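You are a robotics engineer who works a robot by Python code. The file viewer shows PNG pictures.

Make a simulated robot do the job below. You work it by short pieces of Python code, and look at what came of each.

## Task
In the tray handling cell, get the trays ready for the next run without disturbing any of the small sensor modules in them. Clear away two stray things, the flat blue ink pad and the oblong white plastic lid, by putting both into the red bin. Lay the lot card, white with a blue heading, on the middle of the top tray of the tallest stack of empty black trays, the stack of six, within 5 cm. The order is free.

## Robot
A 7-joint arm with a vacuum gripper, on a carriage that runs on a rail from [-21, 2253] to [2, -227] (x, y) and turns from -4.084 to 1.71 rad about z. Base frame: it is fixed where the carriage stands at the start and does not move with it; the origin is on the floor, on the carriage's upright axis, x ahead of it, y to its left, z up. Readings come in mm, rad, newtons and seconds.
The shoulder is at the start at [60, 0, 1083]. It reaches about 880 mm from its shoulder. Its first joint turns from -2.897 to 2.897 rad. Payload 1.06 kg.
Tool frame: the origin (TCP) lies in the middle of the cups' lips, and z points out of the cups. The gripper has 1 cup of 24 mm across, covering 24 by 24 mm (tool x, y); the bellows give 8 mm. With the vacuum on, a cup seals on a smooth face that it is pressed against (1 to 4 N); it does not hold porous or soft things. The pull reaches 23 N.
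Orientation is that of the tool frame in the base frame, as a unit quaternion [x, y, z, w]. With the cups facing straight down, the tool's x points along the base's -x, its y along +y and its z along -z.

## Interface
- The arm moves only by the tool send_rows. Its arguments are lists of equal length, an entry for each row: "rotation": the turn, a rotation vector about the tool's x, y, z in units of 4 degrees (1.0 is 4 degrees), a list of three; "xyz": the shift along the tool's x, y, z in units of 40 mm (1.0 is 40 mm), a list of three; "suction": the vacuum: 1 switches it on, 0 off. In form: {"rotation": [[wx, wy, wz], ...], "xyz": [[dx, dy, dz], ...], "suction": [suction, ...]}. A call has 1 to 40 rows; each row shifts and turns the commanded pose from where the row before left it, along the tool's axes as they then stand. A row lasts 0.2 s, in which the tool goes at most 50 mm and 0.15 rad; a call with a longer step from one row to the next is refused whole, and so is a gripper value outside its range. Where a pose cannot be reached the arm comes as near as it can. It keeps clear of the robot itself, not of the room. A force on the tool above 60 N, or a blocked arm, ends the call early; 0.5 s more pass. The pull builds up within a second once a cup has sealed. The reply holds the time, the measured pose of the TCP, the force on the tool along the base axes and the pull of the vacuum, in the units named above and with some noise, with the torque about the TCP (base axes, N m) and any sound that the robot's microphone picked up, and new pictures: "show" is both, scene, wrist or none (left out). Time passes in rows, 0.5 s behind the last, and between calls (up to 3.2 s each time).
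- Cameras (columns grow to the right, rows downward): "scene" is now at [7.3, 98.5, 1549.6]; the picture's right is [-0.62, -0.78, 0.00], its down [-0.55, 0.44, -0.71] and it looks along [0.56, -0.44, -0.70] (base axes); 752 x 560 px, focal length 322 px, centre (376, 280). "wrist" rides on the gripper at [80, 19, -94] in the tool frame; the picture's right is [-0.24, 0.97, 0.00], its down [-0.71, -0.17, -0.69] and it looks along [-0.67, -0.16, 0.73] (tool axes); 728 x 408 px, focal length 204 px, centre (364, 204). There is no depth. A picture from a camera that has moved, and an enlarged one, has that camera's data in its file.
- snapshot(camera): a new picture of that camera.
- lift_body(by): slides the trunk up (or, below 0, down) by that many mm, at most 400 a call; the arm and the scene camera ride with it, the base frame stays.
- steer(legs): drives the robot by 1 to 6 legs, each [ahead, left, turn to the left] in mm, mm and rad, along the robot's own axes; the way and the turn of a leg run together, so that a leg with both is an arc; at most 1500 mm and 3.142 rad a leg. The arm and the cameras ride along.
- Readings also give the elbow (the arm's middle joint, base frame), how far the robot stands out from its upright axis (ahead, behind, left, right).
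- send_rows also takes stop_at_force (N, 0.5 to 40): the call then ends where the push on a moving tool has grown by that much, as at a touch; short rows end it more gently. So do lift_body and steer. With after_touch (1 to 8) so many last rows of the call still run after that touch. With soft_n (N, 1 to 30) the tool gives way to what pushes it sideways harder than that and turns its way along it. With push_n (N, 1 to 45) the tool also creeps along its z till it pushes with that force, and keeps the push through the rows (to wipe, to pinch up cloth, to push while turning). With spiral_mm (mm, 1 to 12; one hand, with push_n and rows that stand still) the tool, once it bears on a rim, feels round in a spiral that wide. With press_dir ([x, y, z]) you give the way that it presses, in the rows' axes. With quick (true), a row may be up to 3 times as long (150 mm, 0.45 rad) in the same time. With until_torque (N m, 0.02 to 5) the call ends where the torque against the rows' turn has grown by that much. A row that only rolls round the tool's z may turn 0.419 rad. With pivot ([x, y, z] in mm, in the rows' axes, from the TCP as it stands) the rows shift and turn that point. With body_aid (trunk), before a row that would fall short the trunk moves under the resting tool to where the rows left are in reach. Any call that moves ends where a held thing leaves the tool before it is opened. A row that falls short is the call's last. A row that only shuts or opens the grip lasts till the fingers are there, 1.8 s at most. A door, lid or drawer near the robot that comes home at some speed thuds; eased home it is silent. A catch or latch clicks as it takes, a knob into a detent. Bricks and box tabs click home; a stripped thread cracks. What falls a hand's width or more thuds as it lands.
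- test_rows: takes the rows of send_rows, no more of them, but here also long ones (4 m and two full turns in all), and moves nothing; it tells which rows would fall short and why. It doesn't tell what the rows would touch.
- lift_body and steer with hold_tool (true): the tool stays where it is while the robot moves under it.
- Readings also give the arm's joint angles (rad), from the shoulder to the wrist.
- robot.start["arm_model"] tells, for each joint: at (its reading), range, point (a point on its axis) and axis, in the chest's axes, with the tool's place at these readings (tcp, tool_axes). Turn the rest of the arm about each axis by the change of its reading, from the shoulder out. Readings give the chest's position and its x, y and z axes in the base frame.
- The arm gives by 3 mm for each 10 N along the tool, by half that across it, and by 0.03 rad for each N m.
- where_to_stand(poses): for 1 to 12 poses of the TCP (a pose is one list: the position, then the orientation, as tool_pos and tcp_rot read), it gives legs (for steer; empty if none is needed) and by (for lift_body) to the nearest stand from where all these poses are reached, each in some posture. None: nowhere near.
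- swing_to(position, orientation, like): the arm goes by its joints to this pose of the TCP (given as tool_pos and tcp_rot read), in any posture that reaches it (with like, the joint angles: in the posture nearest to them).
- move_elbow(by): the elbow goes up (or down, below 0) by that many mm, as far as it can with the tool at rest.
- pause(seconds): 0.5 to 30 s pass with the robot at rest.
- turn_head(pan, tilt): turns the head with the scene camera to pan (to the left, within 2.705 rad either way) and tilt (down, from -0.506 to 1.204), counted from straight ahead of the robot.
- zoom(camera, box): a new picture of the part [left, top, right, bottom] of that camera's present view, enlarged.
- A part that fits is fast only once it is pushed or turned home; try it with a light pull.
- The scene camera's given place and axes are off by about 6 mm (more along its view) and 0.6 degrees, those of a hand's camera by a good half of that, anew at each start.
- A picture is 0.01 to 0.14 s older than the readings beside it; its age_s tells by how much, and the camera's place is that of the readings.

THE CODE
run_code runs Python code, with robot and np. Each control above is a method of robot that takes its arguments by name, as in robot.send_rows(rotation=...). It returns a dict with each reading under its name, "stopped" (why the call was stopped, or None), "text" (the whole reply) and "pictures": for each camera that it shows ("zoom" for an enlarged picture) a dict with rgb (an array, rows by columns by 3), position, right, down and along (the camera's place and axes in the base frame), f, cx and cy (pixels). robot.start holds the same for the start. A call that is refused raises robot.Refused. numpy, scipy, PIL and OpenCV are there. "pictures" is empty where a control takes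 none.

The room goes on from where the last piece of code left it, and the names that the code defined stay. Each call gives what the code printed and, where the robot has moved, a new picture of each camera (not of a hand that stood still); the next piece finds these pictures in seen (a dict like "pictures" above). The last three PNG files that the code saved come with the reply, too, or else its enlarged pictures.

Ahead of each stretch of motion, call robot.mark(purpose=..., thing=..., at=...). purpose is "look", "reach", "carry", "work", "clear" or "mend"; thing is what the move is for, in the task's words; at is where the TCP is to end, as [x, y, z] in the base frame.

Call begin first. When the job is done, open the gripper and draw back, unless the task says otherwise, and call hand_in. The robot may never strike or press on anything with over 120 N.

Request:
begin()

```text
The code runs in /workdir/runs/start0.
time_s: 0.0
tool_pos: [219.8, -225.8, 1356.8]
tcp_rot: [0.0, 1.0, 0.0, 0.0]
force: [0.4, 0.2, -0.1]
torque: [0.02, 0.03, -0.03]
pull: 0.0
joint angles: [1.077, -0.239, 0.089, 1.499, 0.023, 1.881, -0.983]
elbow: [43.9, 41.7, 1416.2]
trunk travel left (down, up): [-490.0, 100.0]
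robot x, y, heading: [-2.9, 1.1, -0.001]
stands out: [273.0, 223.0, 2464.0, 438.0]
chest position: [0.4, 0.0, 1082.4]
chest axes: [[1.0, 0.0, 0.0], [0.0, 1.0, 0.0], [0.0, 0.0, 1.0]]
head pan, tilt: [-0.67, 0.778]
at 0 s; pictures: scene, wrist
```

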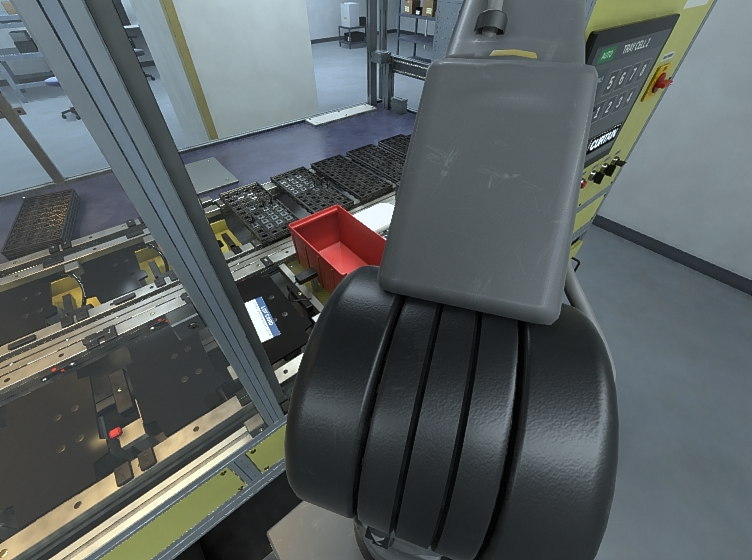

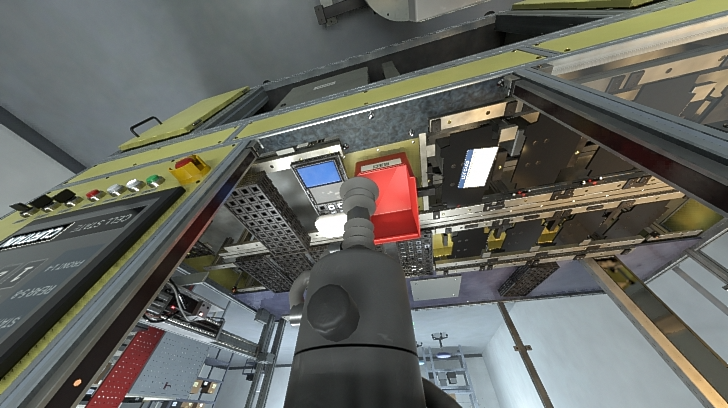

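```python
import numpy as np, json
from PIL import Image
s=robot.start
print(s.keys())
print(s['arm_model'])
for k,v in s['pictures'].items():
    print(k,{a:b for a,b in v.items() if a!='rgb'})
z1=robot.zoom(camera='wrist',box=[200,120,400,300])
z2=robot.zoom(camera='wrist',box=[340,120,560,300])
z3=robot.zoom(camera='scene',box=[190,110,430,370])
```

```text
dict_keys(['stopped', 'text', 'time_s', 'tool_pos', 'tcp_rot', 'force', 'torque', 'pull', 'joint angles', 'elbow', 'trunk travel left (down, up)', 'robot x, y, heading', 'stands out', 'chest position', 'chest axes', 'head pan, tilt', 'pictures', 'arm_model'])
{'at': [1.07617, -0.23963, 0.08901, 1.49959, 0.02234, 1.88077, -0.98279], 'range': [[-2.86234, 2.86234], [-1.46608, 2.05949], [-2.56563, 2.56563], [0.03491, 2.56563], [-2.86234, 2.86234], [-2.00713, 2.00713], [-3.00197, 3.00197]], 'point': [[60.0, 0.0, -163.7], [60.0, 0.0, 0.0], [48.8, 20.8, 96.6], [42.5, 39.3, 330.6], [95.7, -39.0, 399.8], [220.6, -226.4, 471.9], [220.6, -226.3, 401.9]], 'axis': [[0.0, 0.0, -1.0], [0.8801, 0.4747, 0.0], [-0.1127, 0.2089, 0.9714], [0.8356, 0.5489, -0.0211], [0.5282, -0.7924, 0.305], [0.8321, 0.5547, 0.0002], [0.0002, 0.0001, -1.0]], 'slides': [False, False, False, False, False, False, False], 'tcp': [220.6, -226.3, 273.9], 'tool_axes': [[-1.0, 0.0, -0.0002], [0.0, 1.0, 0.0001], [0.0002, 0.0001, -1.0]]}
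scene {'position': array([   7.3,   98.5, 1549.6]), 'right': array([-0.6215, -0.7834,  0.    ]), 'down': array([-0.5497,  0.436 , -0.7126]), 'along': array([ 0.5582, -0.4428, -0.7016]), 'f': 322.5, 'cx': 376.0, 'cy': 280.0, 'age_s': 0.018}
wrist {'position': array([ 141.6, -207.3, 1451.1]), 'right': array([0.2339, 0.9722, 0.0015]), 'down': array([ 0.7076, -0.1713,  0.6856]), 'along': array([ 0.6668, -0.1593, -0.728 ]), 'f': 203.5, 'cx': 364.0, 'cy': 204.0, 'age_s': 0.021}
at 0 s; pictures: 002_zoom.png, 003_zoom.png, 004_zoom.png
```

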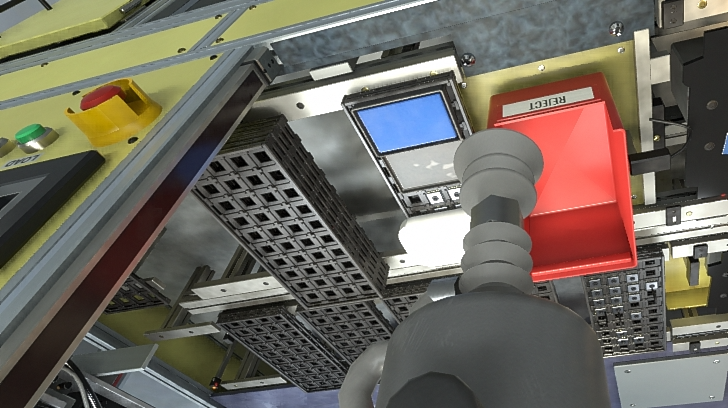

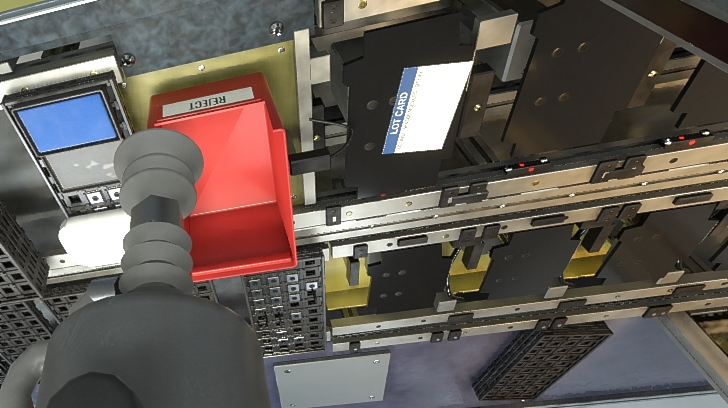

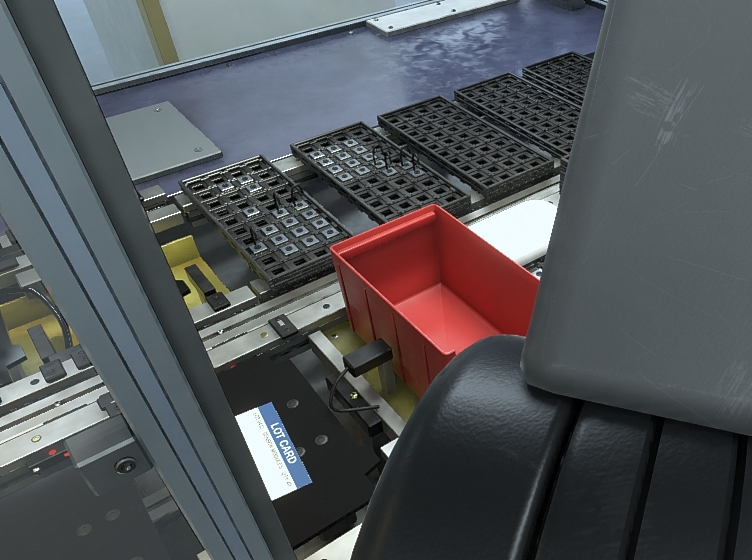

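```python
S0=s['pictures']['scene'];W0=s['pictures']['wrist']
z1=robot.zoom(camera='wrist',box=[270,140,380,250])
z2=robot.zoom(camera='wrist',box=[200,160,330,300])
z3=robot.zoom(camera='wrist',box=[430,130,520,210])
for z in (z1,z2,z3): print({a:b for a,b in z['pictures']['zoom'].items() if a!='rgb'}, z['pictures']['zoom']['rgb'].shape)
```

```text
{'position': array([ 141.6, -207.3, 1451.1]), 'right': array([0.2339, 0.9722, 0.0015]), 'down': array([ 0.7076, -0.1713,  0.6856]), 'along': array([ 0.6668, -0.1593, -0.728 ]), 'f': 754.9, 'cx': 508.7, 'cy': 237.4, 'age_s': 0.021} (408, 728, 3)
{'position': array([ 141.6, -207.3, 1451.1]), 'right': array([0.2339, 0.9722, 0.0015]), 'down': array([ 0.7076, -0.1713,  0.6856]), 'along': array([ 0.6668, -0.1593, -0.728 ]), 'f': 593.1, 'cx': 652.5, 'cy': 128.2, 'age_s': 0.021} (408, 728, 3)
{'position': array([ 141.6, -207.3, 1451.1]), 'right': array([0.2339, 0.9722, 0.0015]), 'down': array([ 0.7076, -0.1713,  0.6856]), 'along': array([ 0.6668, -0.1593, -0.728 ]), 'f': 1038.0, 'cx': -202.1, 'cy': 377.4, 'age_s': 0.021} (408, 728, 3)
at 0 s; pictures: 005_zoom.png, 006_zoom.png, 007_zoom.png
```

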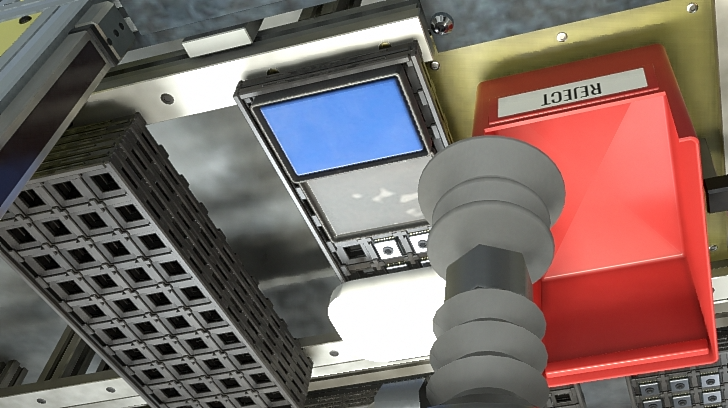

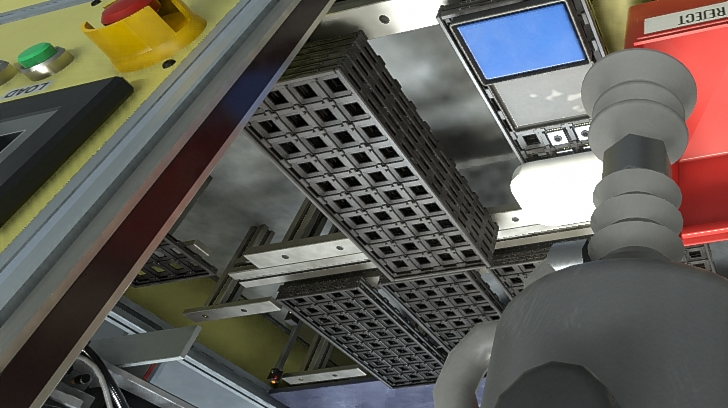

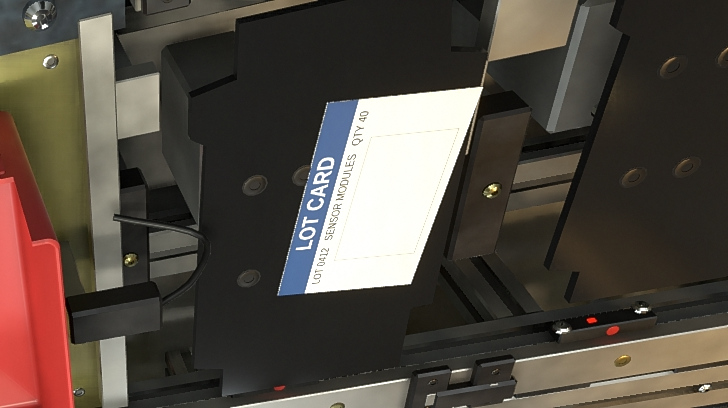

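```python
def ray(c,u,v):
    d=np.array(c['along'])+np.array(c['right'])*(u-c['cx'])/c['f']+np.array(c['down'])*(v-c['cy'])/c['f']
    return np.array(c['position'],float),d/np.linalg.norm(d)
def tri(*obs):
    A=np.zeros((3,3));b=np.zeros(3);R=[ray(*o) for o in obs]
    for p,d in R:
        M=np.eye(3)-np.outer(d,d);A+=M;b+=M@p
    x=np.linalg.solve(A,b)
    return x.round(1),[round(float(np.linalg.norm(np.cross(x-p,d))),1) for p,d in R]
def onz(c,u,v,z):
    p,d=ray(c,u,v);return (p+d*(z-p[2])/d[2]).round(1)
def proj(c,x):
    r=np.array(x,float)-c['position'];w=r@c['along']
    return np.array([c['cx']+c['f']*(r@c['right'])/w,c['cy']+c['f']*(r@c['down'])/w])
def Z(cam,box): return robot.zoom(camera=cam,box=box)['pictures']['zoom']
Wa,Wb,Wc=[z['pictures']['zoom'] for z in (z1,z2,z3)]
Sa=Z('scene',[210,270,330,360])
Sb=Z('scene',[275,190,405,300])
Sc=Z('scene',[290,120,420,220])
```

```text
at 0 s; pictures: 008_zoom.png, 009_zoom.png, 010_zoom.png
```

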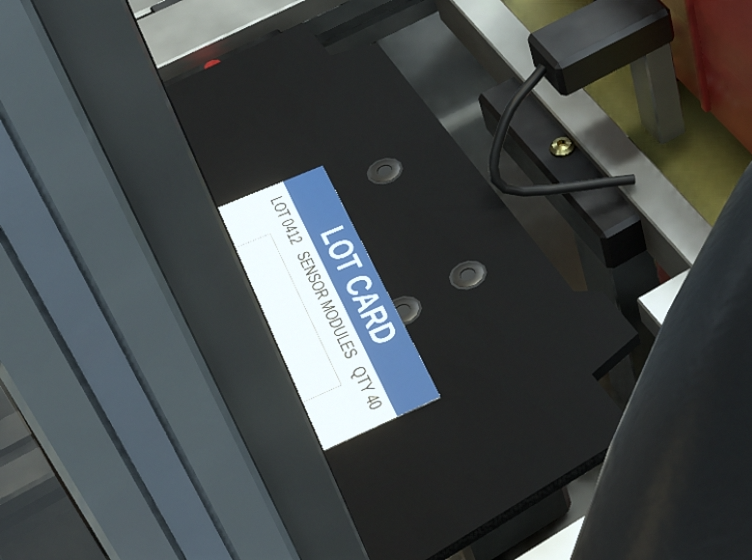

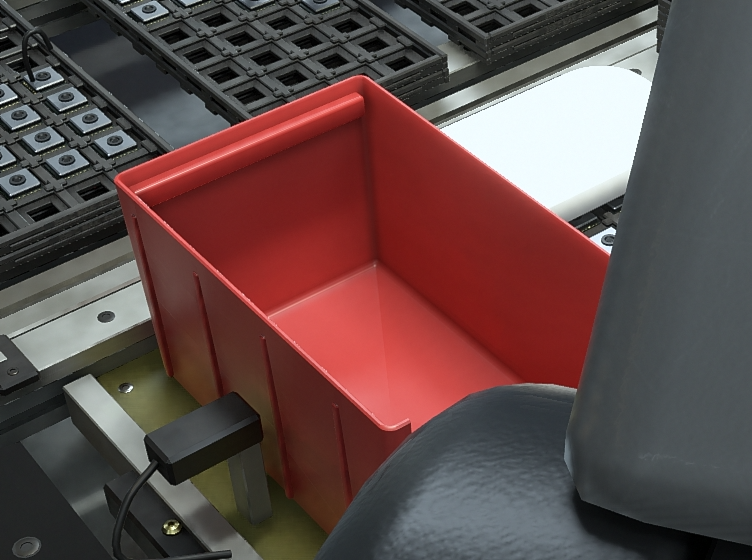

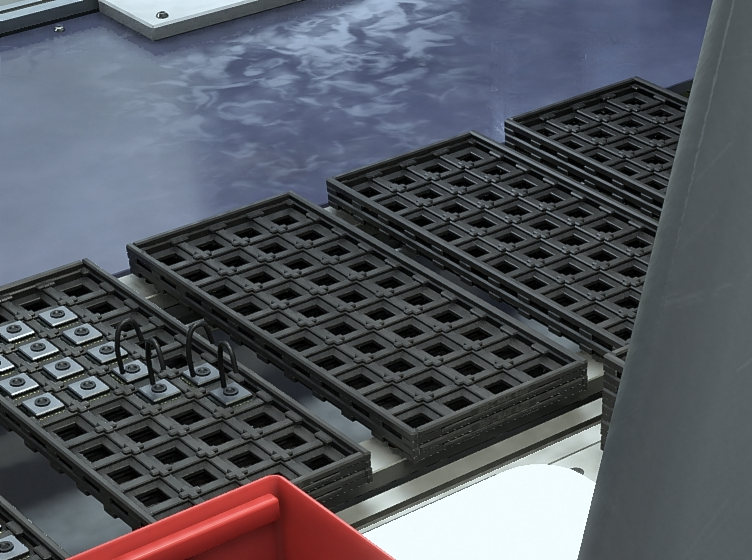

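```python
print('card far blue corner',tri((Sa,322,166),(Wc,277,295)))
print('card near blue corner',tri((Sa,440,397),(Wc,328,102)))
print('screw',tri((Sa,384,171),(Wc,248,278)),tri((Sa,468,274),(Wc,255,185)))
print('brass',tri((Sa,561,147),(Wc,129,260)))
print('bin far left',tri((Sb,116,180),(Wa,717,365)))
print('bin near left top',tri((Sb,390,430),(Wa,697,138)))
Wd=Z('wrist',[340,130,450,260])
We=Z('wrist',[480,50,728,260])
Wf=Z('wrist',[0,90,300,408])
```

```text
card far blue corner (array([600.5, -14.7, 959.2]), [5.0, 5.0])
card near blue corner (array([ 4.677e+02, -1.000e-01,  9.630e+02]), [4.0, 4.0])
screw (array([582.4, -32.7, 959.5]), [5.0, 5.0]) (array([512. , -33.9, 963. ]), [4.5, 4.5])
brass (array([564.1, -98.8, 944.8]), [5.1, 5.1])
bin far left (array([ 688.4, -156. , 1062.4]), [3.5, 3.5])
bin near left top (array([ 440.1, -157.2, 1071.3]), [4.1, 4.1])
at 0 s; pictures: 011_zoom.png, 012_zoom.png, 013_zoom.png
```

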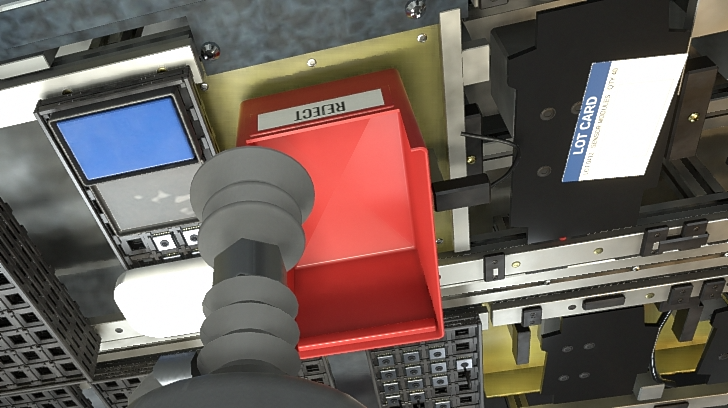

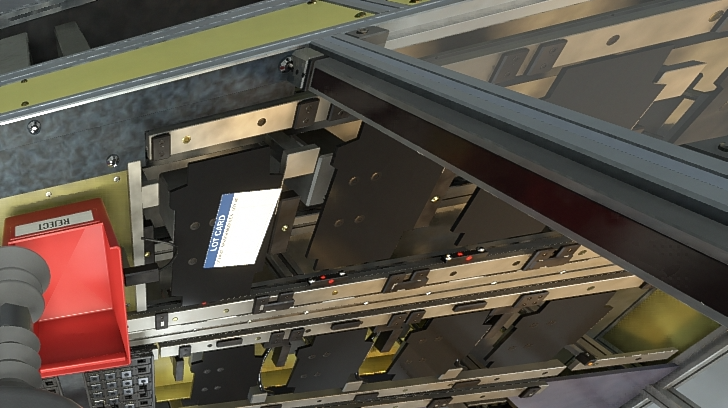

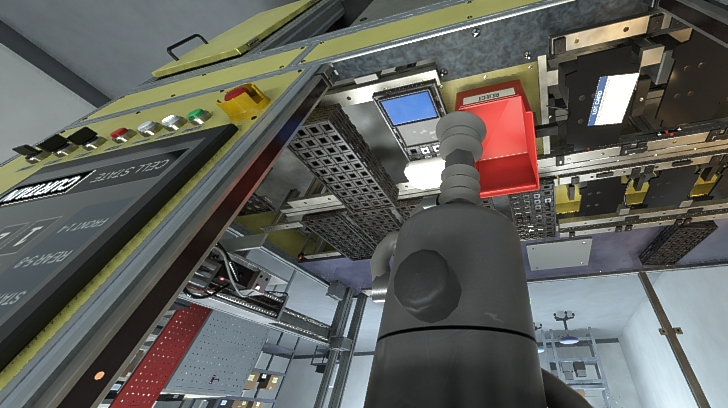

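```python
print('card', [onz(Wc,*p,961) for p in [(277,295),(328,102),(483,87),(412,284)]])
print('screw yellow', tri((Sb,126,387),(Wd,440,240)))
for z in (900,920): print('posts',onz(We,312,60,z),onz(We,300,85,z),onz(Wf,330,68,z),onz(Wf,335,85,z))
for z in (960,980): print('pad',[onz(Wa,*p,z) for p in [(260,106),(394,77),(424,150),(296,177),(333,236)]])
for z in (980,1000,1020): print('stack',[onz(Wb,*p,z) for p in [(337,69),(487,264),(390,281)]])
robot.mark(purpose='look',thing='opening of the tray cell',at=[220,-226,1357])
r=robot.turn_head(pan=-0.5,tilt=0.0)
S1=r['pictures']['scene']
```

```text
card [array([592.1, -17.3, 961. ]), array([464.2,  -1. , 961. ]), array([474. ,  75.6, 961. ]), array([602.3,  60.7, 961. ])]
screw yellow (array([ 677.9, -132.9,  938.1]), [6.5, 6.5])
posts [340.  111.5 900. ] [366.7 103.8 900. ] [ 337.3 -571.8  900. ] [ 378.5 -585.5  900. ]
posts [332.8  99.9 920. ] [358.5  92.5 920. ] [ 330.2 -558.6  920. ] [ 369.9 -571.8  920. ]
pad [array([ 411.9, -467.8,  960. ]), array([ 411.9, -359.4,  960. ]), array([ 481.3, -358.5,  960. ]), array([ 482.9, -470.3,  960. ]), array([ 552.9, -466.6,  960. ])]
pad [array([ 400.9, -457.2,  980. ]), array([ 400.8, -353.2,  980. ]), array([ 467.5, -352.3,  980. ]), array([ 469. , -459.6,  980. ]), array([ 536.1, -456.1,  980. ])]
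stack [array([ 420.4, -596.9,  980. ]), array([ 771.1, -594.6,  980. ]), array([ 777.9, -748.1,  980. ])]
stack [array([ 408.5, -580.4, 1000. ]), array([ 744.4, -578.2, 1000. ]), array([ 750.9, -725.1, 1000. ])]
stack [array([ 396.7, -563.8, 1020. ]), array([ 717.6, -561.7, 1020. ]), array([ 723.8, -702.2, 1020. ])]
at 2 s; pictures: scene, wrist
```

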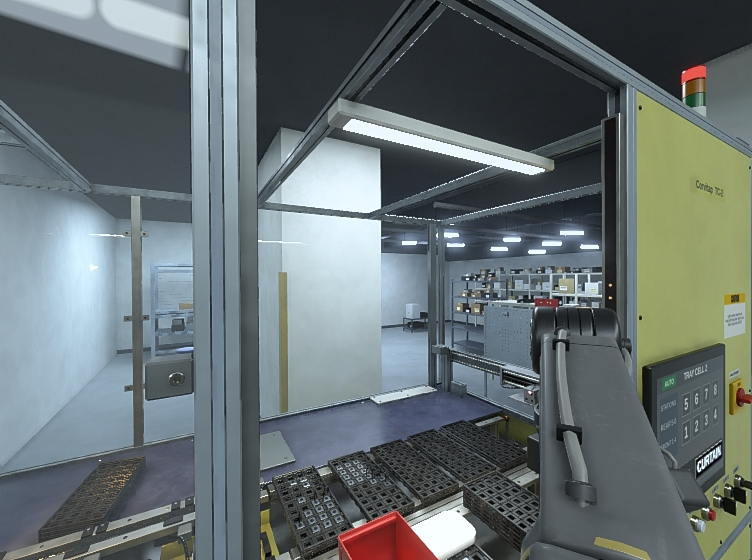

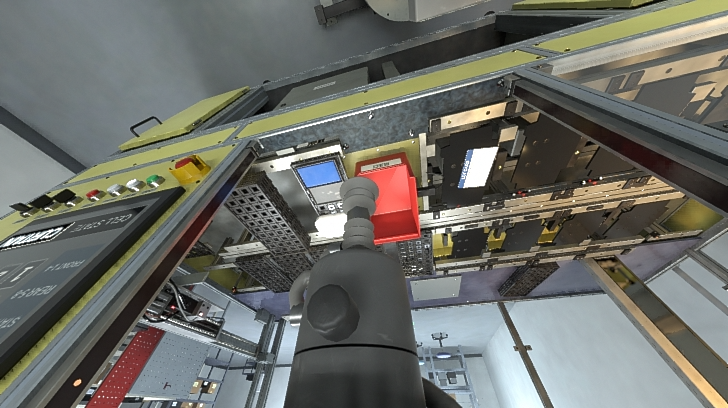

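```python
print({a:b for a,b in S1.items() if a!='rgb'})
S1a=Z('scene',[440,460,560,550])
S1b=Z('scene',[400,405,540,500])
S1c=Z('scene',[30,450,170,555])
```

```text
{'position': array([  24.2,  105.9, 1623.9]), 'right': array([-0.4786, -0.878 ,  0.    ]), 'down': array([-1.3e-03,  7.0e-04, -1.0e+00]), 'along': array([ 0.878 , -0.4786, -0.0015]), 'f': 322.5, 'cx': 376.0, 'cy': 280.0, 'age_s': 0.045}
at 2 s; pictures: 016_zoom.png, 017_zoom.png, 018_zoom.png
```

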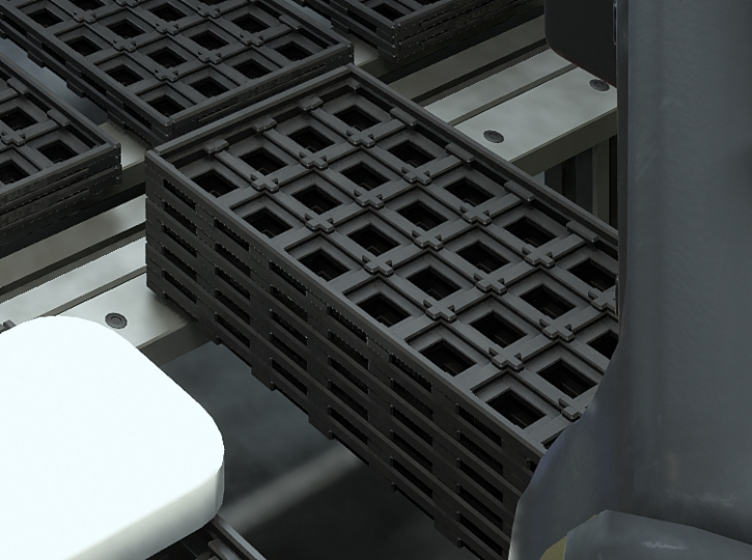

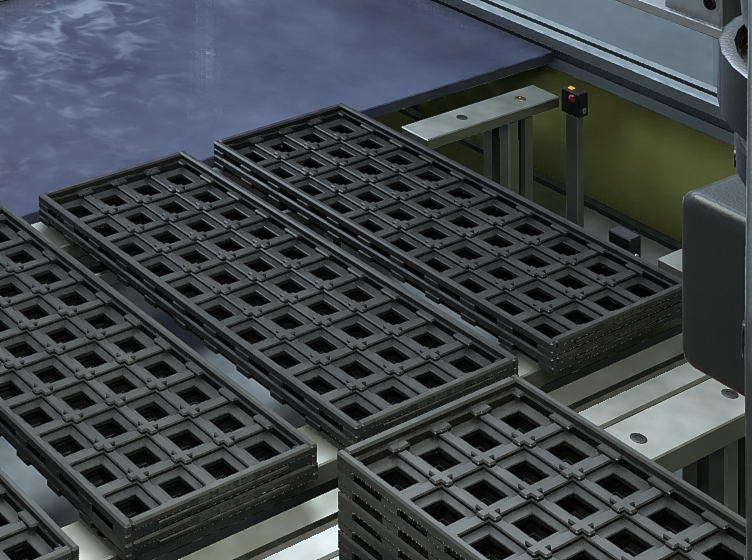

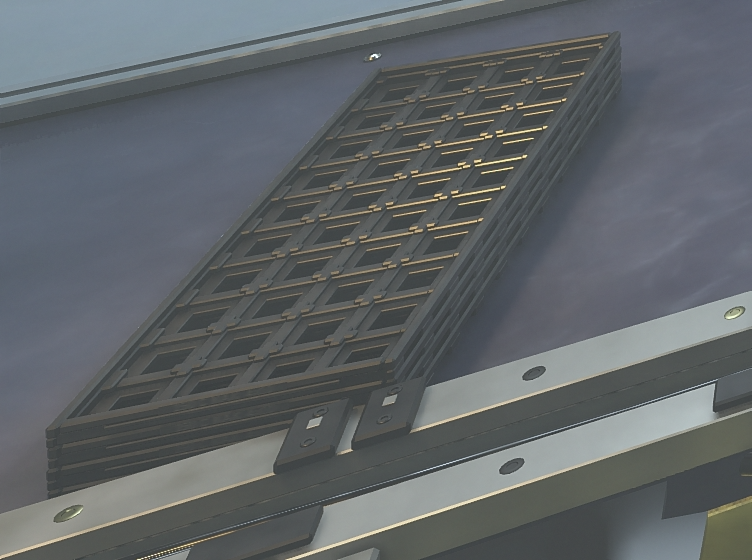

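```python
print('stack far left',tri((S1a,147,152),(Wb,487,264)))
print('stack far right',tri((S1a,353,64),(Wb,390,281)))
print('screw',tri((S1a,116,320),(Wb,514,219)))
for z in (1010,1015,1020): print('stack',[onz(Wb,*p,z) for p in [(337,69),(487,264),(390,281)]],[onz(S1a,*p,z) for p in [(147,152),(353,64)]])
def onx(c,u,v,x):
    p,d=ray(c,u,v);return (p+d*(x-p[0])/d[0]).round(1)
for x in (300,320,340,360,380):
    print(x,[onx(S1,u,280,x)[1] for u in (192,212,240,258,603,620,636)])
S1d=Z('scene',[330,490,490,560])
S1e=Z('scene',[540,260,752,540])
Wg=Z('wrist',[160,120,290,230])
```

```text
stack far left (array([ 725.2, -566.2, 1021.1]), [5.6, 5.6])
stack far right (array([ 725.2, -703.2, 1024.6]), [4.8, 4.8])
screw (array([ 707.1, -530.5,  967.5]), [4.4, 4.4])
stack [array([ 402.6, -572.1, 1010. ]), array([ 731. , -569.9, 1010. ]), array([ 737.4, -713.7, 1010. ])] [array([ 746.6, -585.4, 1010. ]), array([ 749.2, -730.2, 1010. ])]
stack [array([ 399.7, -568. , 1015. ]), array([ 724.3, -565.8, 1015. ]), array([ 730.6, -707.9, 1015. ])] [array([ 740.7, -579.8, 1015. ]), array([ 743.3, -723.4, 1015. ])]
stack [array([ 396.7, -563.8, 1020. ]), array([ 717.6, -561.7, 1020. ]), array([ 723.8, -702.2, 1020. ])] [array([ 734.8, -574.1, 1020. ]), array([ 737.4, -716.6, 1020. ])]
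300 [np.float64(111.3), np.float64(98.0), np.float64(78.2), np.float64(64.7), np.float64(-453.0), np.float64(-505.1), np.float64(-559.0)]
320 [np.float64(111.6), np.float64(97.4), np.float64(76.2), np.float64(61.7), np.float64(-493.5), np.float64(-549.4), np.float64(-607.2)]
340 [np.float64(112.0), np.float64(96.9), np.float64(74.2), np.float64(58.7), np.float64(-534.1), np.float64(-593.7), np.float64(-655.4)]
360 [np.float64(112.4), np.float64(96.3), np.float64(72.2), np.float64(55.7), np.float64(-574.6), np.float64(-638.0), np.float64(-703.6)]
380 [np.float64(112.8), np.float64(95.7), np.float64(70.2), np.float64(52.7), np.float64(-615.1), np.float64(-682.3), np.float64(-751.8)]
at 2 s; pictures: 019_zoom.png, 020_zoom.png, 021_zoom.png
```

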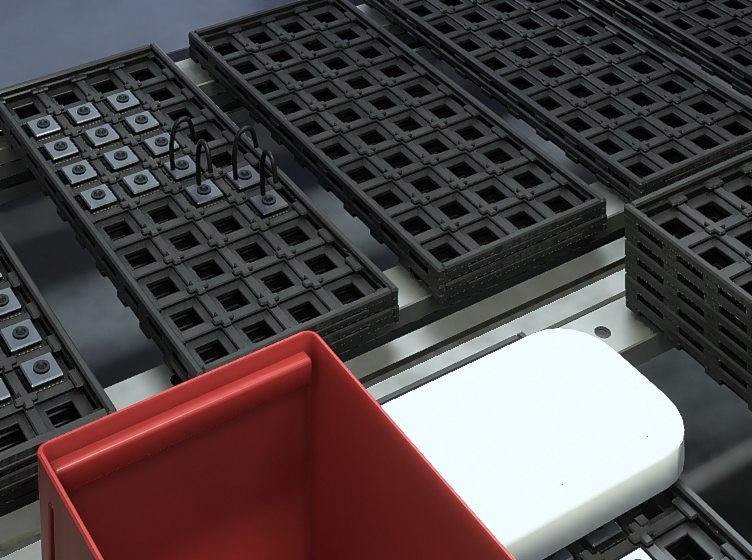

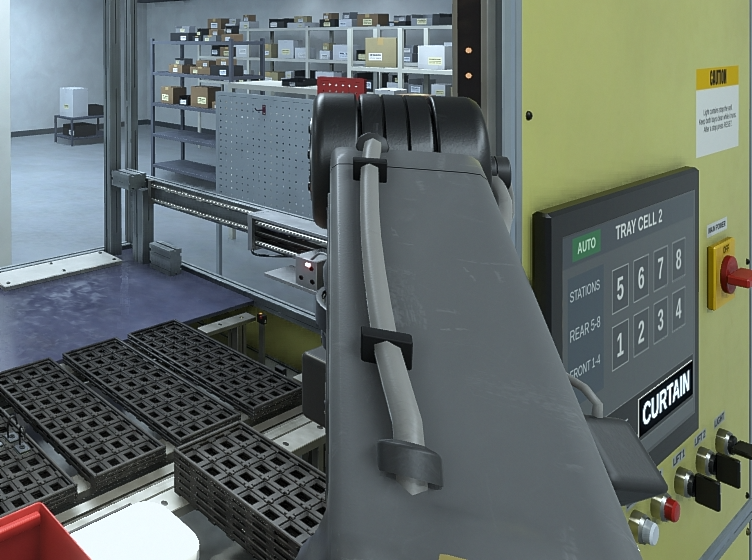

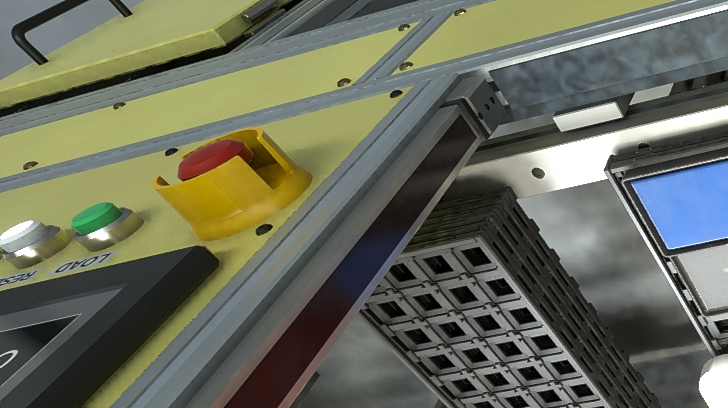

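```python
S1f=Z('scene',[570,250,670,325])
Wh=Z('wrist',[20,320,160,408])
Wi=Z('wrist',[490,55,590,125])
```

```text
at 2 s; pictures: 022_zoom.png, 023_zoom.png, 024_zoom.png
```

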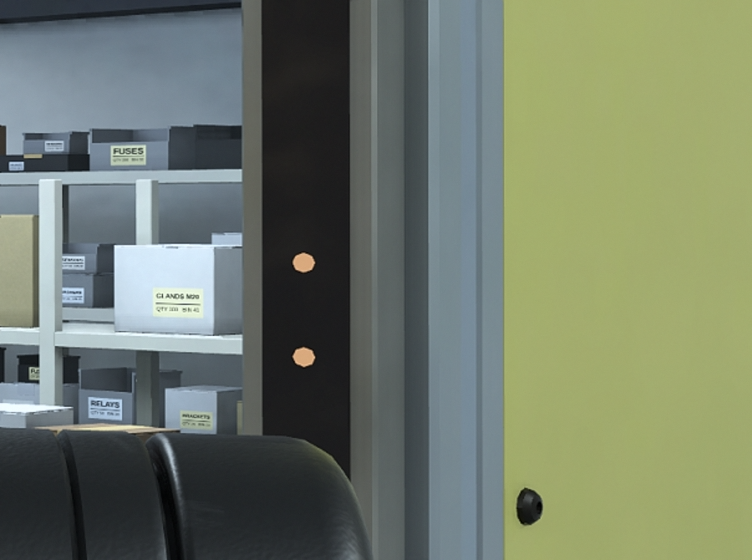

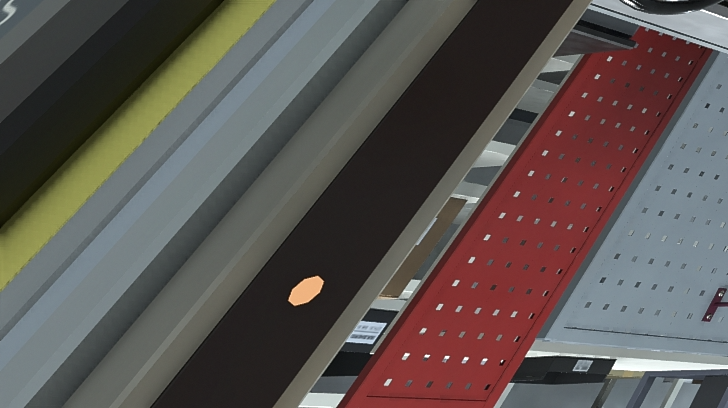

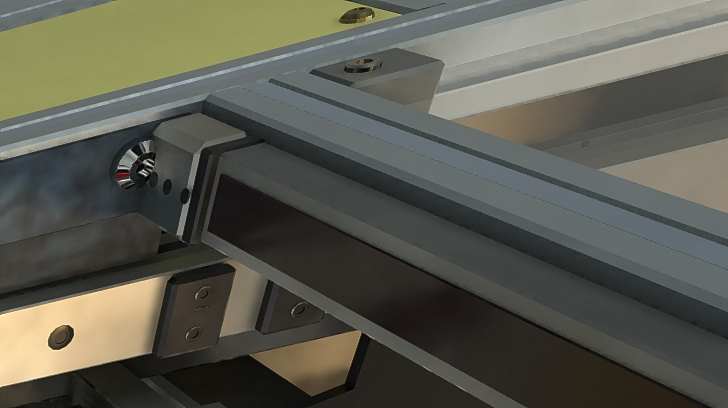

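```python
def tri2(o1,o2):
    p,d=ray(*o1);q,e=ray(*o2)
    t=np.linalg.solve(np.array([d[:2],-e[:2]]).T,(q-p)[:2]);return (p+t[0]*d)[:2].round(1)
print('left far edge',tri2((S1,258,280),(Wi,420,372)),tri2((Sa,220,210),(Wi,420,372)))
print('left front outer',tri2((S1,192,280),(Wi,600,160)))
for x in (325,335,345,355): print(x,onx(Wh,380,292,x),onx(S1f,243,300,x), onx(Wg,350,325,x))
q=[0,1,0,0]
for P in ([560,-635,1025],[540,-620,1025],[533,30,961],[650,-410,1000],[510,-410,975]):
    print(P,robot.where_to_stand(poses=[P+q])['text'])
```

```text
left far edge [336.5  59.2] [336.4  59.1]
left front outer [302.4 111.3]
325 [ 325.  -507.6 1427.3] [ 325.  -501.2 1605.6] [ 325.  -507.7 1196.1]
335 [ 335. -524. 1426.] [ 335.  -521.4 1604.9] [ 335.  -524.1 1182.2]
345 [ 345.  -540.4 1424.7] [ 345.  -541.6 1604.3] [ 345.  -540.5 1168.3]
355 [ 355.  -556.7 1423.4] [ 355.  -561.8 1603.7] [ 355.  -556.9 1154.4]
[560, -635, 1025] legs: [[2.1, -224.4, 0.0]]
by: 100.0
[540, -620, 1025] legs: [[2.1, -224.4, 0.0]]
by: 100.0
[533, 30, 961] legs: []
by: 0.0
[650, -410, 1000] legs: [[2.1, -224.4, 0.0]]
by: 100.0
[510, -410, 975] legs: [[1.3, -140.9, 0.0]]
by: 0.0
at 2 s; pictures: scene, wrist
```

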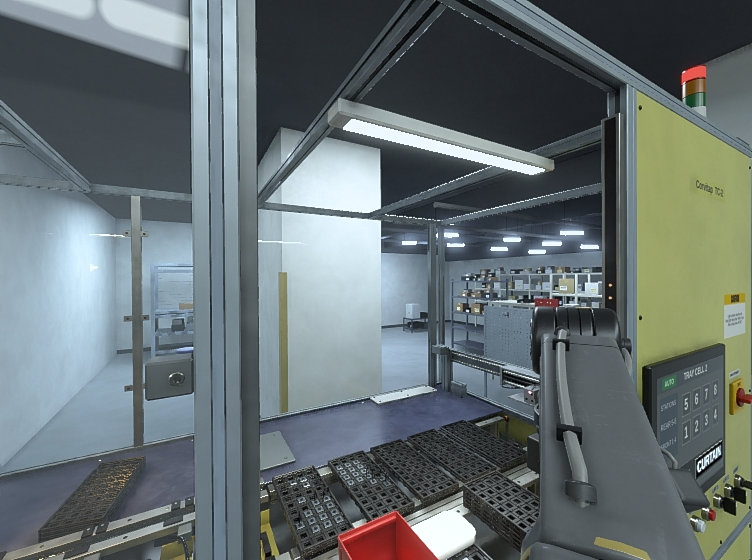

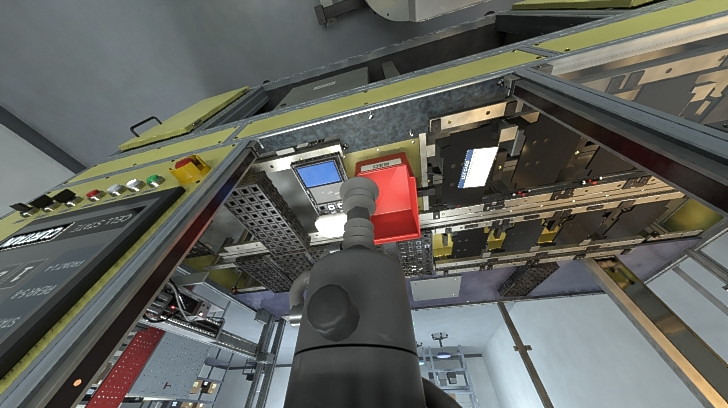

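```python
robot.mark(purpose='reach',thing='flat blue ink pad',at=[222,-436,1357])
r=robot.steer(legs=[[2,-210,0]])
print(r['text'])
r=robot.lift_body(by=95,hold_tool=True)
print(r['text'])
robot.mark(purpose='look',thing='flat blue ink pad and white plastic lid',at=list(r['tool_pos']))
r=robot.turn_head(pan=-0.4,tilt=0.65)
print(r['text'])
```

```text
time_s: 3.3
tool_pos: [220.9, -428.4, 1357.0]
tcp_rot: [0.001, 1.0, 0.0, 0.0]
force: [-0.2, 0.1, 0.8]
torque: [0.0, 0.0, 0.01]
pull: 0.0
joint angles: [1.077, -0.239, 0.089, 1.499, 0.023, 1.881, -0.983]
elbow: [43.5, -158.5, 1413.5]
trunk travel left (down, up): [-490.0, 100.0]
robot x, y, heading: [3.4, -201.4, -0.001]
stands out: [273.0, 223.0, 2665.0, 279.0]
chest position: [1.8, -200.8, 1083.2]
chest axes: [[1.0, -0.0025, 0.0], [0.0025, 1.0, 0.0002], [0.0, -0.0002, 1.0]]
head pan, tilt: [-0.499, 0.002]
time_s: 5.3
tool_pos: [221.0, -428.7, 1356.8]
tcp_rot: [0.001, 1.0, 0.0, 0.0]
force: [0.2, 0.5, -0.4]
torque: [-0.04, -0.01, -0.03]
pull: 0.1
joint angles: [1.077, -0.318, 0.089, 1.843, 0.028, 1.616, -0.99]
elbow: [32.6, -138.6, 1505.4]
trunk travel left (down, up): [-585.0, 5.0]
robot x, y, heading: [-0.8, -199.8, 0.002]
stands out: [273.0, 223.0, 2665.0, 279.0]
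chest position: [1.2, -201.1, 1175.7]
chest axes: [[1.0, -0.0025, 0.0], [0.0025, 1.0, 0.0], [0.0, 0.0, 1.0]]
head pan, tilt: [-0.499, 0.002]
time_s: 6.7
tool_pos: [221.1, -428.8, 1357.2]
tcp_rot: [0.001, 1.0, 0.0, 0.0]
force: [0.3, 0.0, -0.4]
torque: [0.0, -0.01, -0.01]
pull: 0.1
joint angles: [1.075, -0.318, 0.089, 1.841, 0.028, 1.616, -0.99]
elbow: [32.6, -138.6, 1505.4]
trunk travel left (down, up): [-585.0, 5.0]
robot x, y, heading: [-0.8, -199.8, 0.002]
stands out: [273.0, 223.0, 2665.0, 279.0]
chest position: [1.2, -201.1, 1175.6]
chest axes: [[1.0, -0.0025, 0.0], [0.0025, 1.0, 0.0], [0.0, 0.0, 1.0]]
head pan, tilt: [-0.4, 0.649]
at 7 s; pictures: scene, wrist
```

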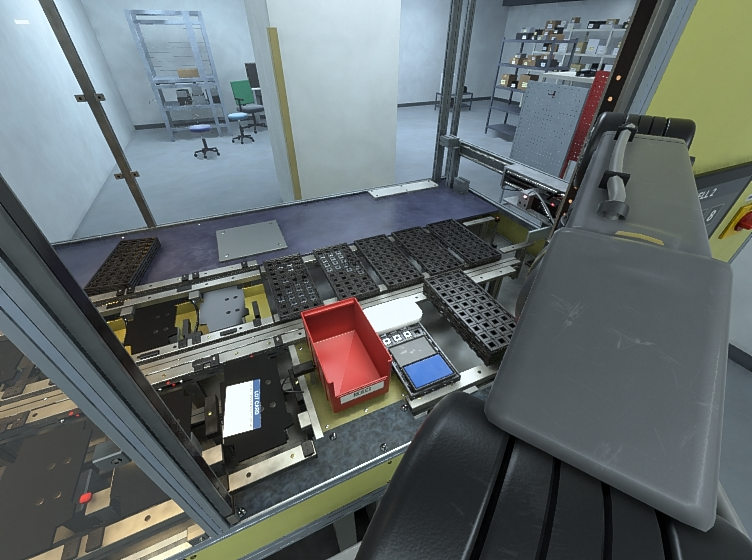

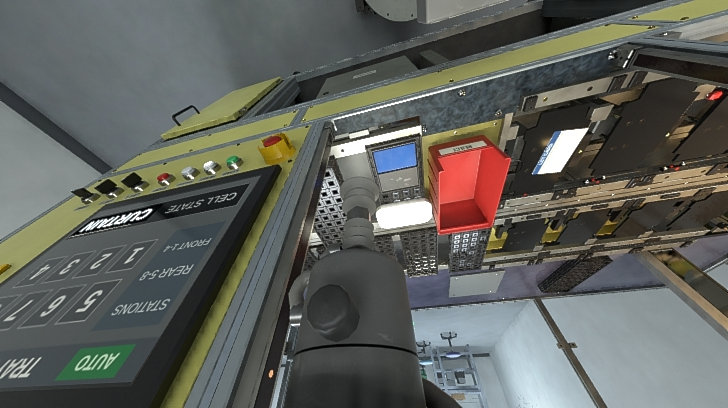

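```python
S2=seen['scene'];W2=seen['wrist']
S2a=Z('scene',[370,325,480,407])
S2b=Z('scene',[350,285,440,352])
W2a=Z('wrist',[350,130,450,235])
```

```text
at 7 s; pictures: 035_zoom.png, 036_zoom.png, 037_zoom.png
```

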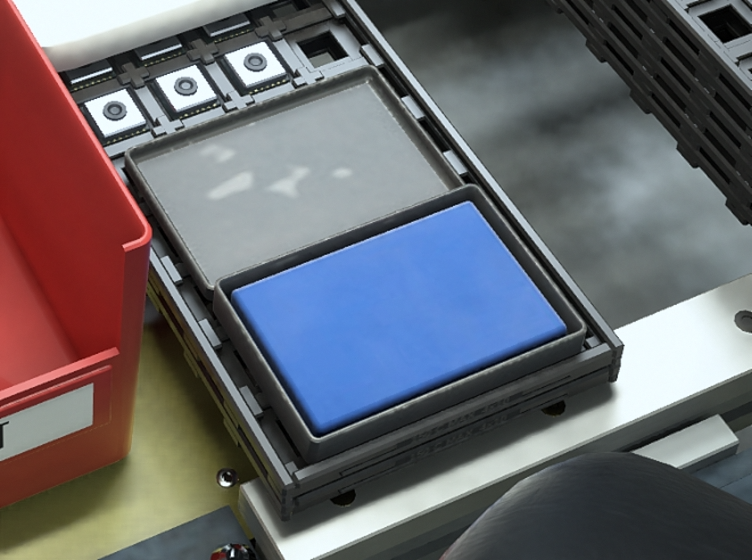

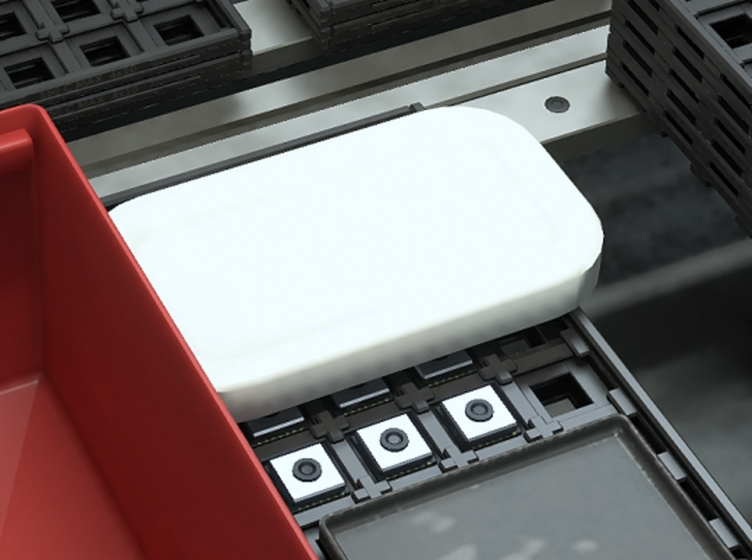

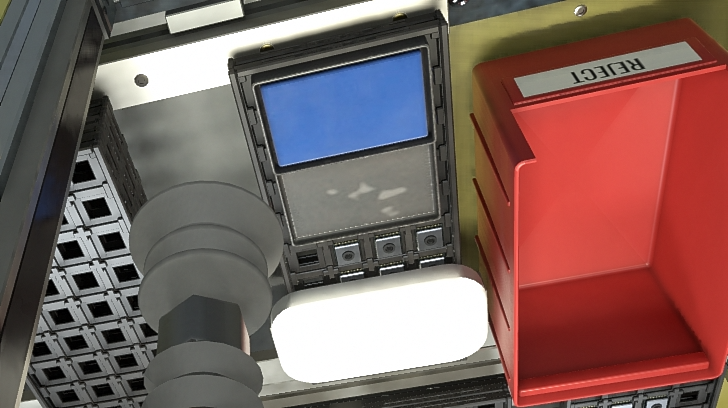

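```python
S2c=Z('scene',[280,290,420,420])
S2d=Z('scene',[410,260,540,370])
W2b=Z('wrist',[415,125,525,245])
```

```text
at 7 s; pictures: 038_zoom.png, 039_zoom.png, 040_zoom.png
```

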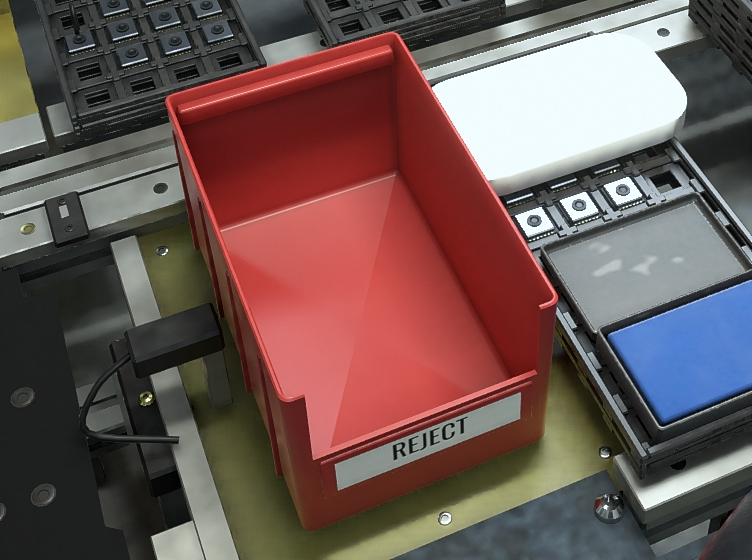

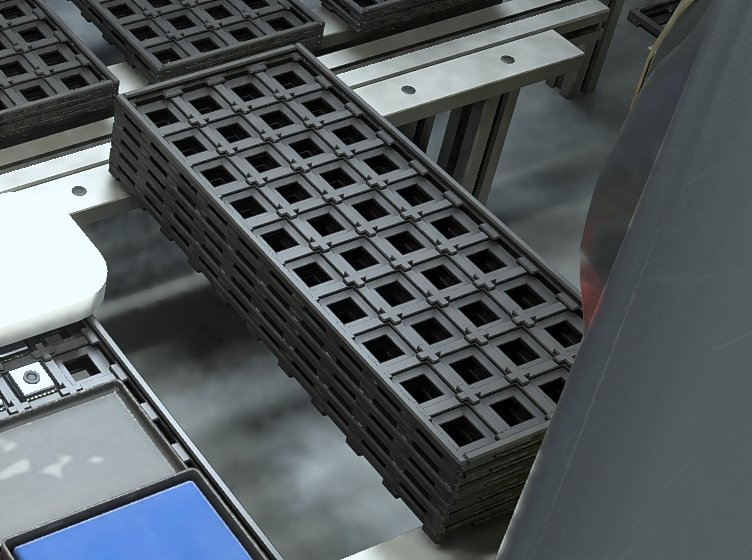

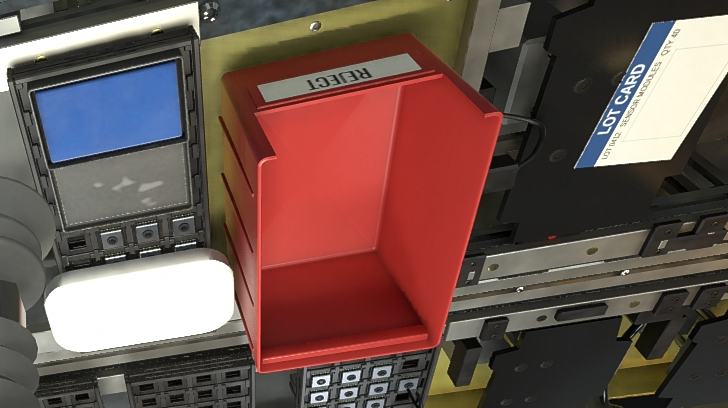

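```python
from scipy.spatial.transform import Rotation as Rot
from scipy.optimize import least_squares
# obs: name -> list of (kind,cam,u,v)
OB={
'pad_nr':[('w',Wa,260,106),('w',W2a,260,86),('s',S2a,567,329)],
'pad_nl':[('w',Wa,394,77),('w',W2a,421,51),('s',S2a,316,429)],
'pad_fl':[('w',Wa,424,150),('w',W2a,427,136),('s',S2a,232,292)],
'pad_fr':[('w',Wa,296,177),('w',W2a,278,167),('s',S2a,471,201)],
'plid_fr':[('w',Wa,334,238),('w',W2a,293,243),('s',S2a,370,68)],
'plid_fl':[('w',W2a,438,216),('s',S2a,126,153)],
'mod1':[('w',Wa,388,251),('w',W2a,348,255),('s',S2a,254,61)],
'mod2':[('w',W2a,389,248),('s',S2a,186,85)],
'mod3':[('w',W2a,430,241),('s',S2a,114,109)],
'tray_nr':[('w',Wa,235,96),('w',W2a,229,71),('s',S2a,622,345)],
'tray_nl':[('w',Wa,417,50),('w',W2a,447,24),('s',S2a,290,485)],
'railscrew':[('w',Wa,167,99),('w',W2a,141,80),('s',S2a,745,321)],
'yscrew':[('w',Wa,562,37),('w',W2a,580,10),('s',S2c,445,518)],
'farscrew':[('w',Wb,514,219),('s',S1a,116,320),('s',S2b,556,104)],
'st_fl':[('w',Wb,487,264),('s',S1a,147,152),('s',S2d,117,95)],
'st_fr':[('w',Wb,390,281),('s',S1a,353,64),('s',S2d,299,44)],
'st_nl':[('w',Wb,337,69),('w',W2a,95,148),('s',S2d,462,462)],
'card_f':[('s',Sa,322,166),('w',Wc,277,295),('w',W2b,574,168)],
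'card_n':[('s',Sa,440,397),('w',Wc,328,102),('w',W2b,653,22)],
'scrA':[('s',Sa,384,171),('w',Wc,248,278),('s',S2c,22,397),('w',W2b,557,156)],
'scrB':[('s',Sa,468,274),('w',Wc,255,185),('s',S2c,43,494),('w',W2b,581,86)],
'brass':[('s',Sa,561,147),('w',Wc,129,260),('s',S2c,146,398)],
'bin_fl':[('s',Sb,116,180),('w',Wa,717,365),('s',S2c,167,97),('w',W2b,438,346)],
'bin_fr':[('s',Sb,361,75),('s',S2c,397,32),('w',W2b,258,372),('s',S1d,311,331)],
'bin_nl':[('s',Sb,390,430),('w',Wa,697,138),('s',S2c,281,400),('w',W2b,501,114)],
'bin_nr':[('s',S2c,556,301),('w',W2b,260,160)],
'bin_lowr':[('w',Wa,487,126),('s',S2c,535,371),('w',W2b,257,109)],
'binfloor_fr':[('s',Sb,377,262),('s',S2c,397,174)],
'binfloor_fl':[('w',Wa,683,254),('w',W2b,376,250)],
}
def corr(c,e):
    A=np.array([c['right'],c['down'],c['along']]).T
    B=A@Rot.from_rotvec(e[:3]).as_matrix()
    d={k:c[k] for k in ('f','cx','cy')}
    d.update(position=np.array(c['position'])+A@e[3:6],right=B[:,0],down=B[:,1],along=B[:,2]);return d
def BA(show=True):
    global EW,ES,PT
    names=list(OB)
    X0=np.array([tri(*[o[1:] for o in OB[n]])[0] for n in names])
    def res(v):
        ew,es=v[:6],v[6:12];X=v[12:].reshape(-1,3);r=[ew[:3]/0.005,ew[3:]/3,es[:3]/0.009,es[3:]/6]
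        for n,x in zip(names,X):
            for k,c,u,w in OB[n]:
                r.append((proj(corr(c,ew if k=='w' else es),x)-[u,w])/c['f']/0.002)
        return np.concatenate(r)
    o=least_squares(res,np.r_[np.zeros(12),X0.ravel()],loss='soft_l1',x_scale='jac')
    EW,ES=o.x[:6],o.x[6:12];PT=dict(zip(names,o.x[12:].reshape(-1,3)))
    print('rms',np.sqrt(np.mean(o.fun**2)),EW.round(4),ES.round(4))
    if show:
        for n in names: print(n,PT[n].round(1))
np.set_printoptions(suppress=True)
BA()
```

```text
rms 0.4742268274301749 [-0.0002  0.0025 -0.0022  0.1272 -0.671  -2.7408] [-0.005   0.0106  0.0063 -1.4529  4.2625  5.0486]
pad_nr [ 387.3 -443.7 1004.1]
pad_nl [ 386.2 -343.8 1006. ]
pad_fl [ 449.4 -343.7 1004.3]
pad_fr [ 449.6 -444.2 1005.6]
plid_fr [ 526.3 -447.1  995.7]
plid_fl [ 524.9 -339.4  997.8]
mod1 [ 550.3 -408.3  994.6]
mod2 [ 548.9 -377.1  995.7]
mod3 [ 550.  -346.2  994.7]
tray_nr [ 378.7 -461.5  995.7]
tray_nl [ 376.1 -326.1  998. ]
railscrew [ 380.5 -522.2  975.6]
yscrew [ 415.  -230.5  946.1]
farscrew [ 692.2 -520.3  975.5]
st_fl [ 705.  -551.2 1031.9]
st_fr [ 693.9 -674.5 1043. ]
st_nl [ 386.4 -549.3 1037.2]
card_f [584.3 -16.9 968.7]
card_n [457.1  -1.6 969.3]
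scrA [567.7 -34.2 968.1]
scrB [501.7 -34.8 968. ]
brass [551.3 -98.9 951.3]
bin_fl [ 664.8 -154.8 1071.9]
bin_fr [ 667.6 -302.6 1069.9]
bin_nl [ 434.8 -156.3 1070.4]
bin_nr [ 435.9 -303.2 1069.1]
bin_lowr [ 432.5 -291.1 1015.7]
binfloor_fr [ 655.4 -293.9  956.1]
binfloor_fl [ 656.9 -161.7  954. ]
at 7 s; pictures: none, as the robot has not moved
```

```python
cw=lambda c:corr(c,EW); cs=lambda c:corr(c,ES)
for z in (1010,1015,1020):
    print(z,'W',[onz(cw(W2a),*p,z)[:2] for p in [(271,335),(487,315),(380,374),(380,291)]])
    print(z,'S',[onz(cs(S2b),*p,z)[:2] for p in [(565,170),(280,150),(400,340)]])
def pose(r): return np.array(r['tool_pos'],float),Rot.from_quat(r['tcp_rot'])
RD=Rot.from_quat([0,1,0,0])
def yaw(deg): return Rot.from_euler('z',deg,degrees=True)*RD
def rows(p0,R0,P,Rs,suc):
    xyz=[];rot=[]
    for p,R in zip(P,Rs):
        xyz.append((R0.inv().apply(np.array(p)-p0)/40).tolist())
        rot.append((np.degrees((R0.inv()*R).as_rotvec())/4).tolist())
        p0,R0=np.array(p,float),R
    return dict(rotation=rot,xyz=xyz,suction=[suc]*len(xyz) if np.isscalar(suc) else list(suc))
def path(p0,R0,way,R1,step=30,rstep=6,rspan=(0,1),blend=40,n=None):
    pts=[np.array(p0,float)]+[np.array(w,float) for w in way];D=[pts[0]]
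    for a,b,c in zip(pts,pts[1:],pts[2:]):
        k=min(blend,np.linalg.norm(b-a)/2,np.linalg.norm(c-b)/2)
        u=b+(a-b)/np.linalg.norm(a-b)*k;v=b+(c-b)/np.linalg.norm(c-b)*k
        D+=[(1-t)**2*u+2*t*(1-t)*b+t*t*v for t in np.linspace(0,1,12)]
    D=np.array(D+[pts[-1]]);L=np.r_[0,np.cumsum(np.linalg.norm(np.diff(D,axis=0),axis=1))]
    rv=(R1*R0.inv()).as_rotvec()
    for N in ([n] if n else range(2,41)):
        t=(np.arange(N)+.5)/N;w=np.minimum(1,np.minimum(t,1-t)/0.22);sN=np.cumsum(w)/w.sum()
        f=np.clip((sN-rspan[0])/(rspan[1]-rspan[0]),0,1)
        if np.diff(np.r_[0,sN]).max()*L[-1]<=step and np.diff(np.r_[0,f]).max()*np.degrees(np.linalg.norm(rv))<=rstep: break
    P=np.array([np.interp(sN*L[-1],L,D[:,i]) for i in range(3)]).T
    return P,[Rot.from_rotvec(rv*x)*R0 for x in f]
def plan(way,R1,suc,**k):
    p0,R0=pose(last);P,Rs=path(p0,R0,way,R1,**k);return rows(p0,R0,P,Rs,suc)
def brief(r):
    print({k:r[k] for k in ('stopped','time_s','tool_pos','tcp_rot','force','torque','pull','joint angles','elbow','chest position')})
    ex=[l for l in r['text'].split('\n') if l.split(':')[0] not in s.keys()]
    if ex: print(ex)
def send(rw,**k):
    global last
    last=robot.send_rows(**rw,**k);brief(last);return last
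last=r
rw=plan([[430,-398,1180],[476,-394,1090],[476,-394,1030]],RD,0,step=40,blend=80)
print(len(rw['xyz']));t=robot.test_rows(**rw);print(t['text'])
```

```text
1010 W [array([ 606.9, -480.7]), array([ 625. , -308.8]), array([ 677. , -399.2]), array([ 578.3, -389. ])]
1010 S [array([ 626. , -482.6]), array([ 676., -395.]), array([ 575.2, -391.8])]
1015 W [array([ 601.7, -479.9]), array([ 619.5, -309.9]), array([ 671. , -399.3]), array([ 573.4, -389.2])]
1015 S [array([ 621.3, -479.5]), array([ 670.9, -392.6]), array([ 570.9, -389.3])]
1020 W [array([ 596.4, -479.1]), array([ 614.1, -311. ]), array([ 664.9, -399.4]), array([ 568.4, -389.4])]
1020 S [array([ 616.6, -476.4]), array([ 665.8, -390.2]), array([ 566.6, -386.9])]
14
every row is in reach
at 7 s; pictures: scene, wrist
```

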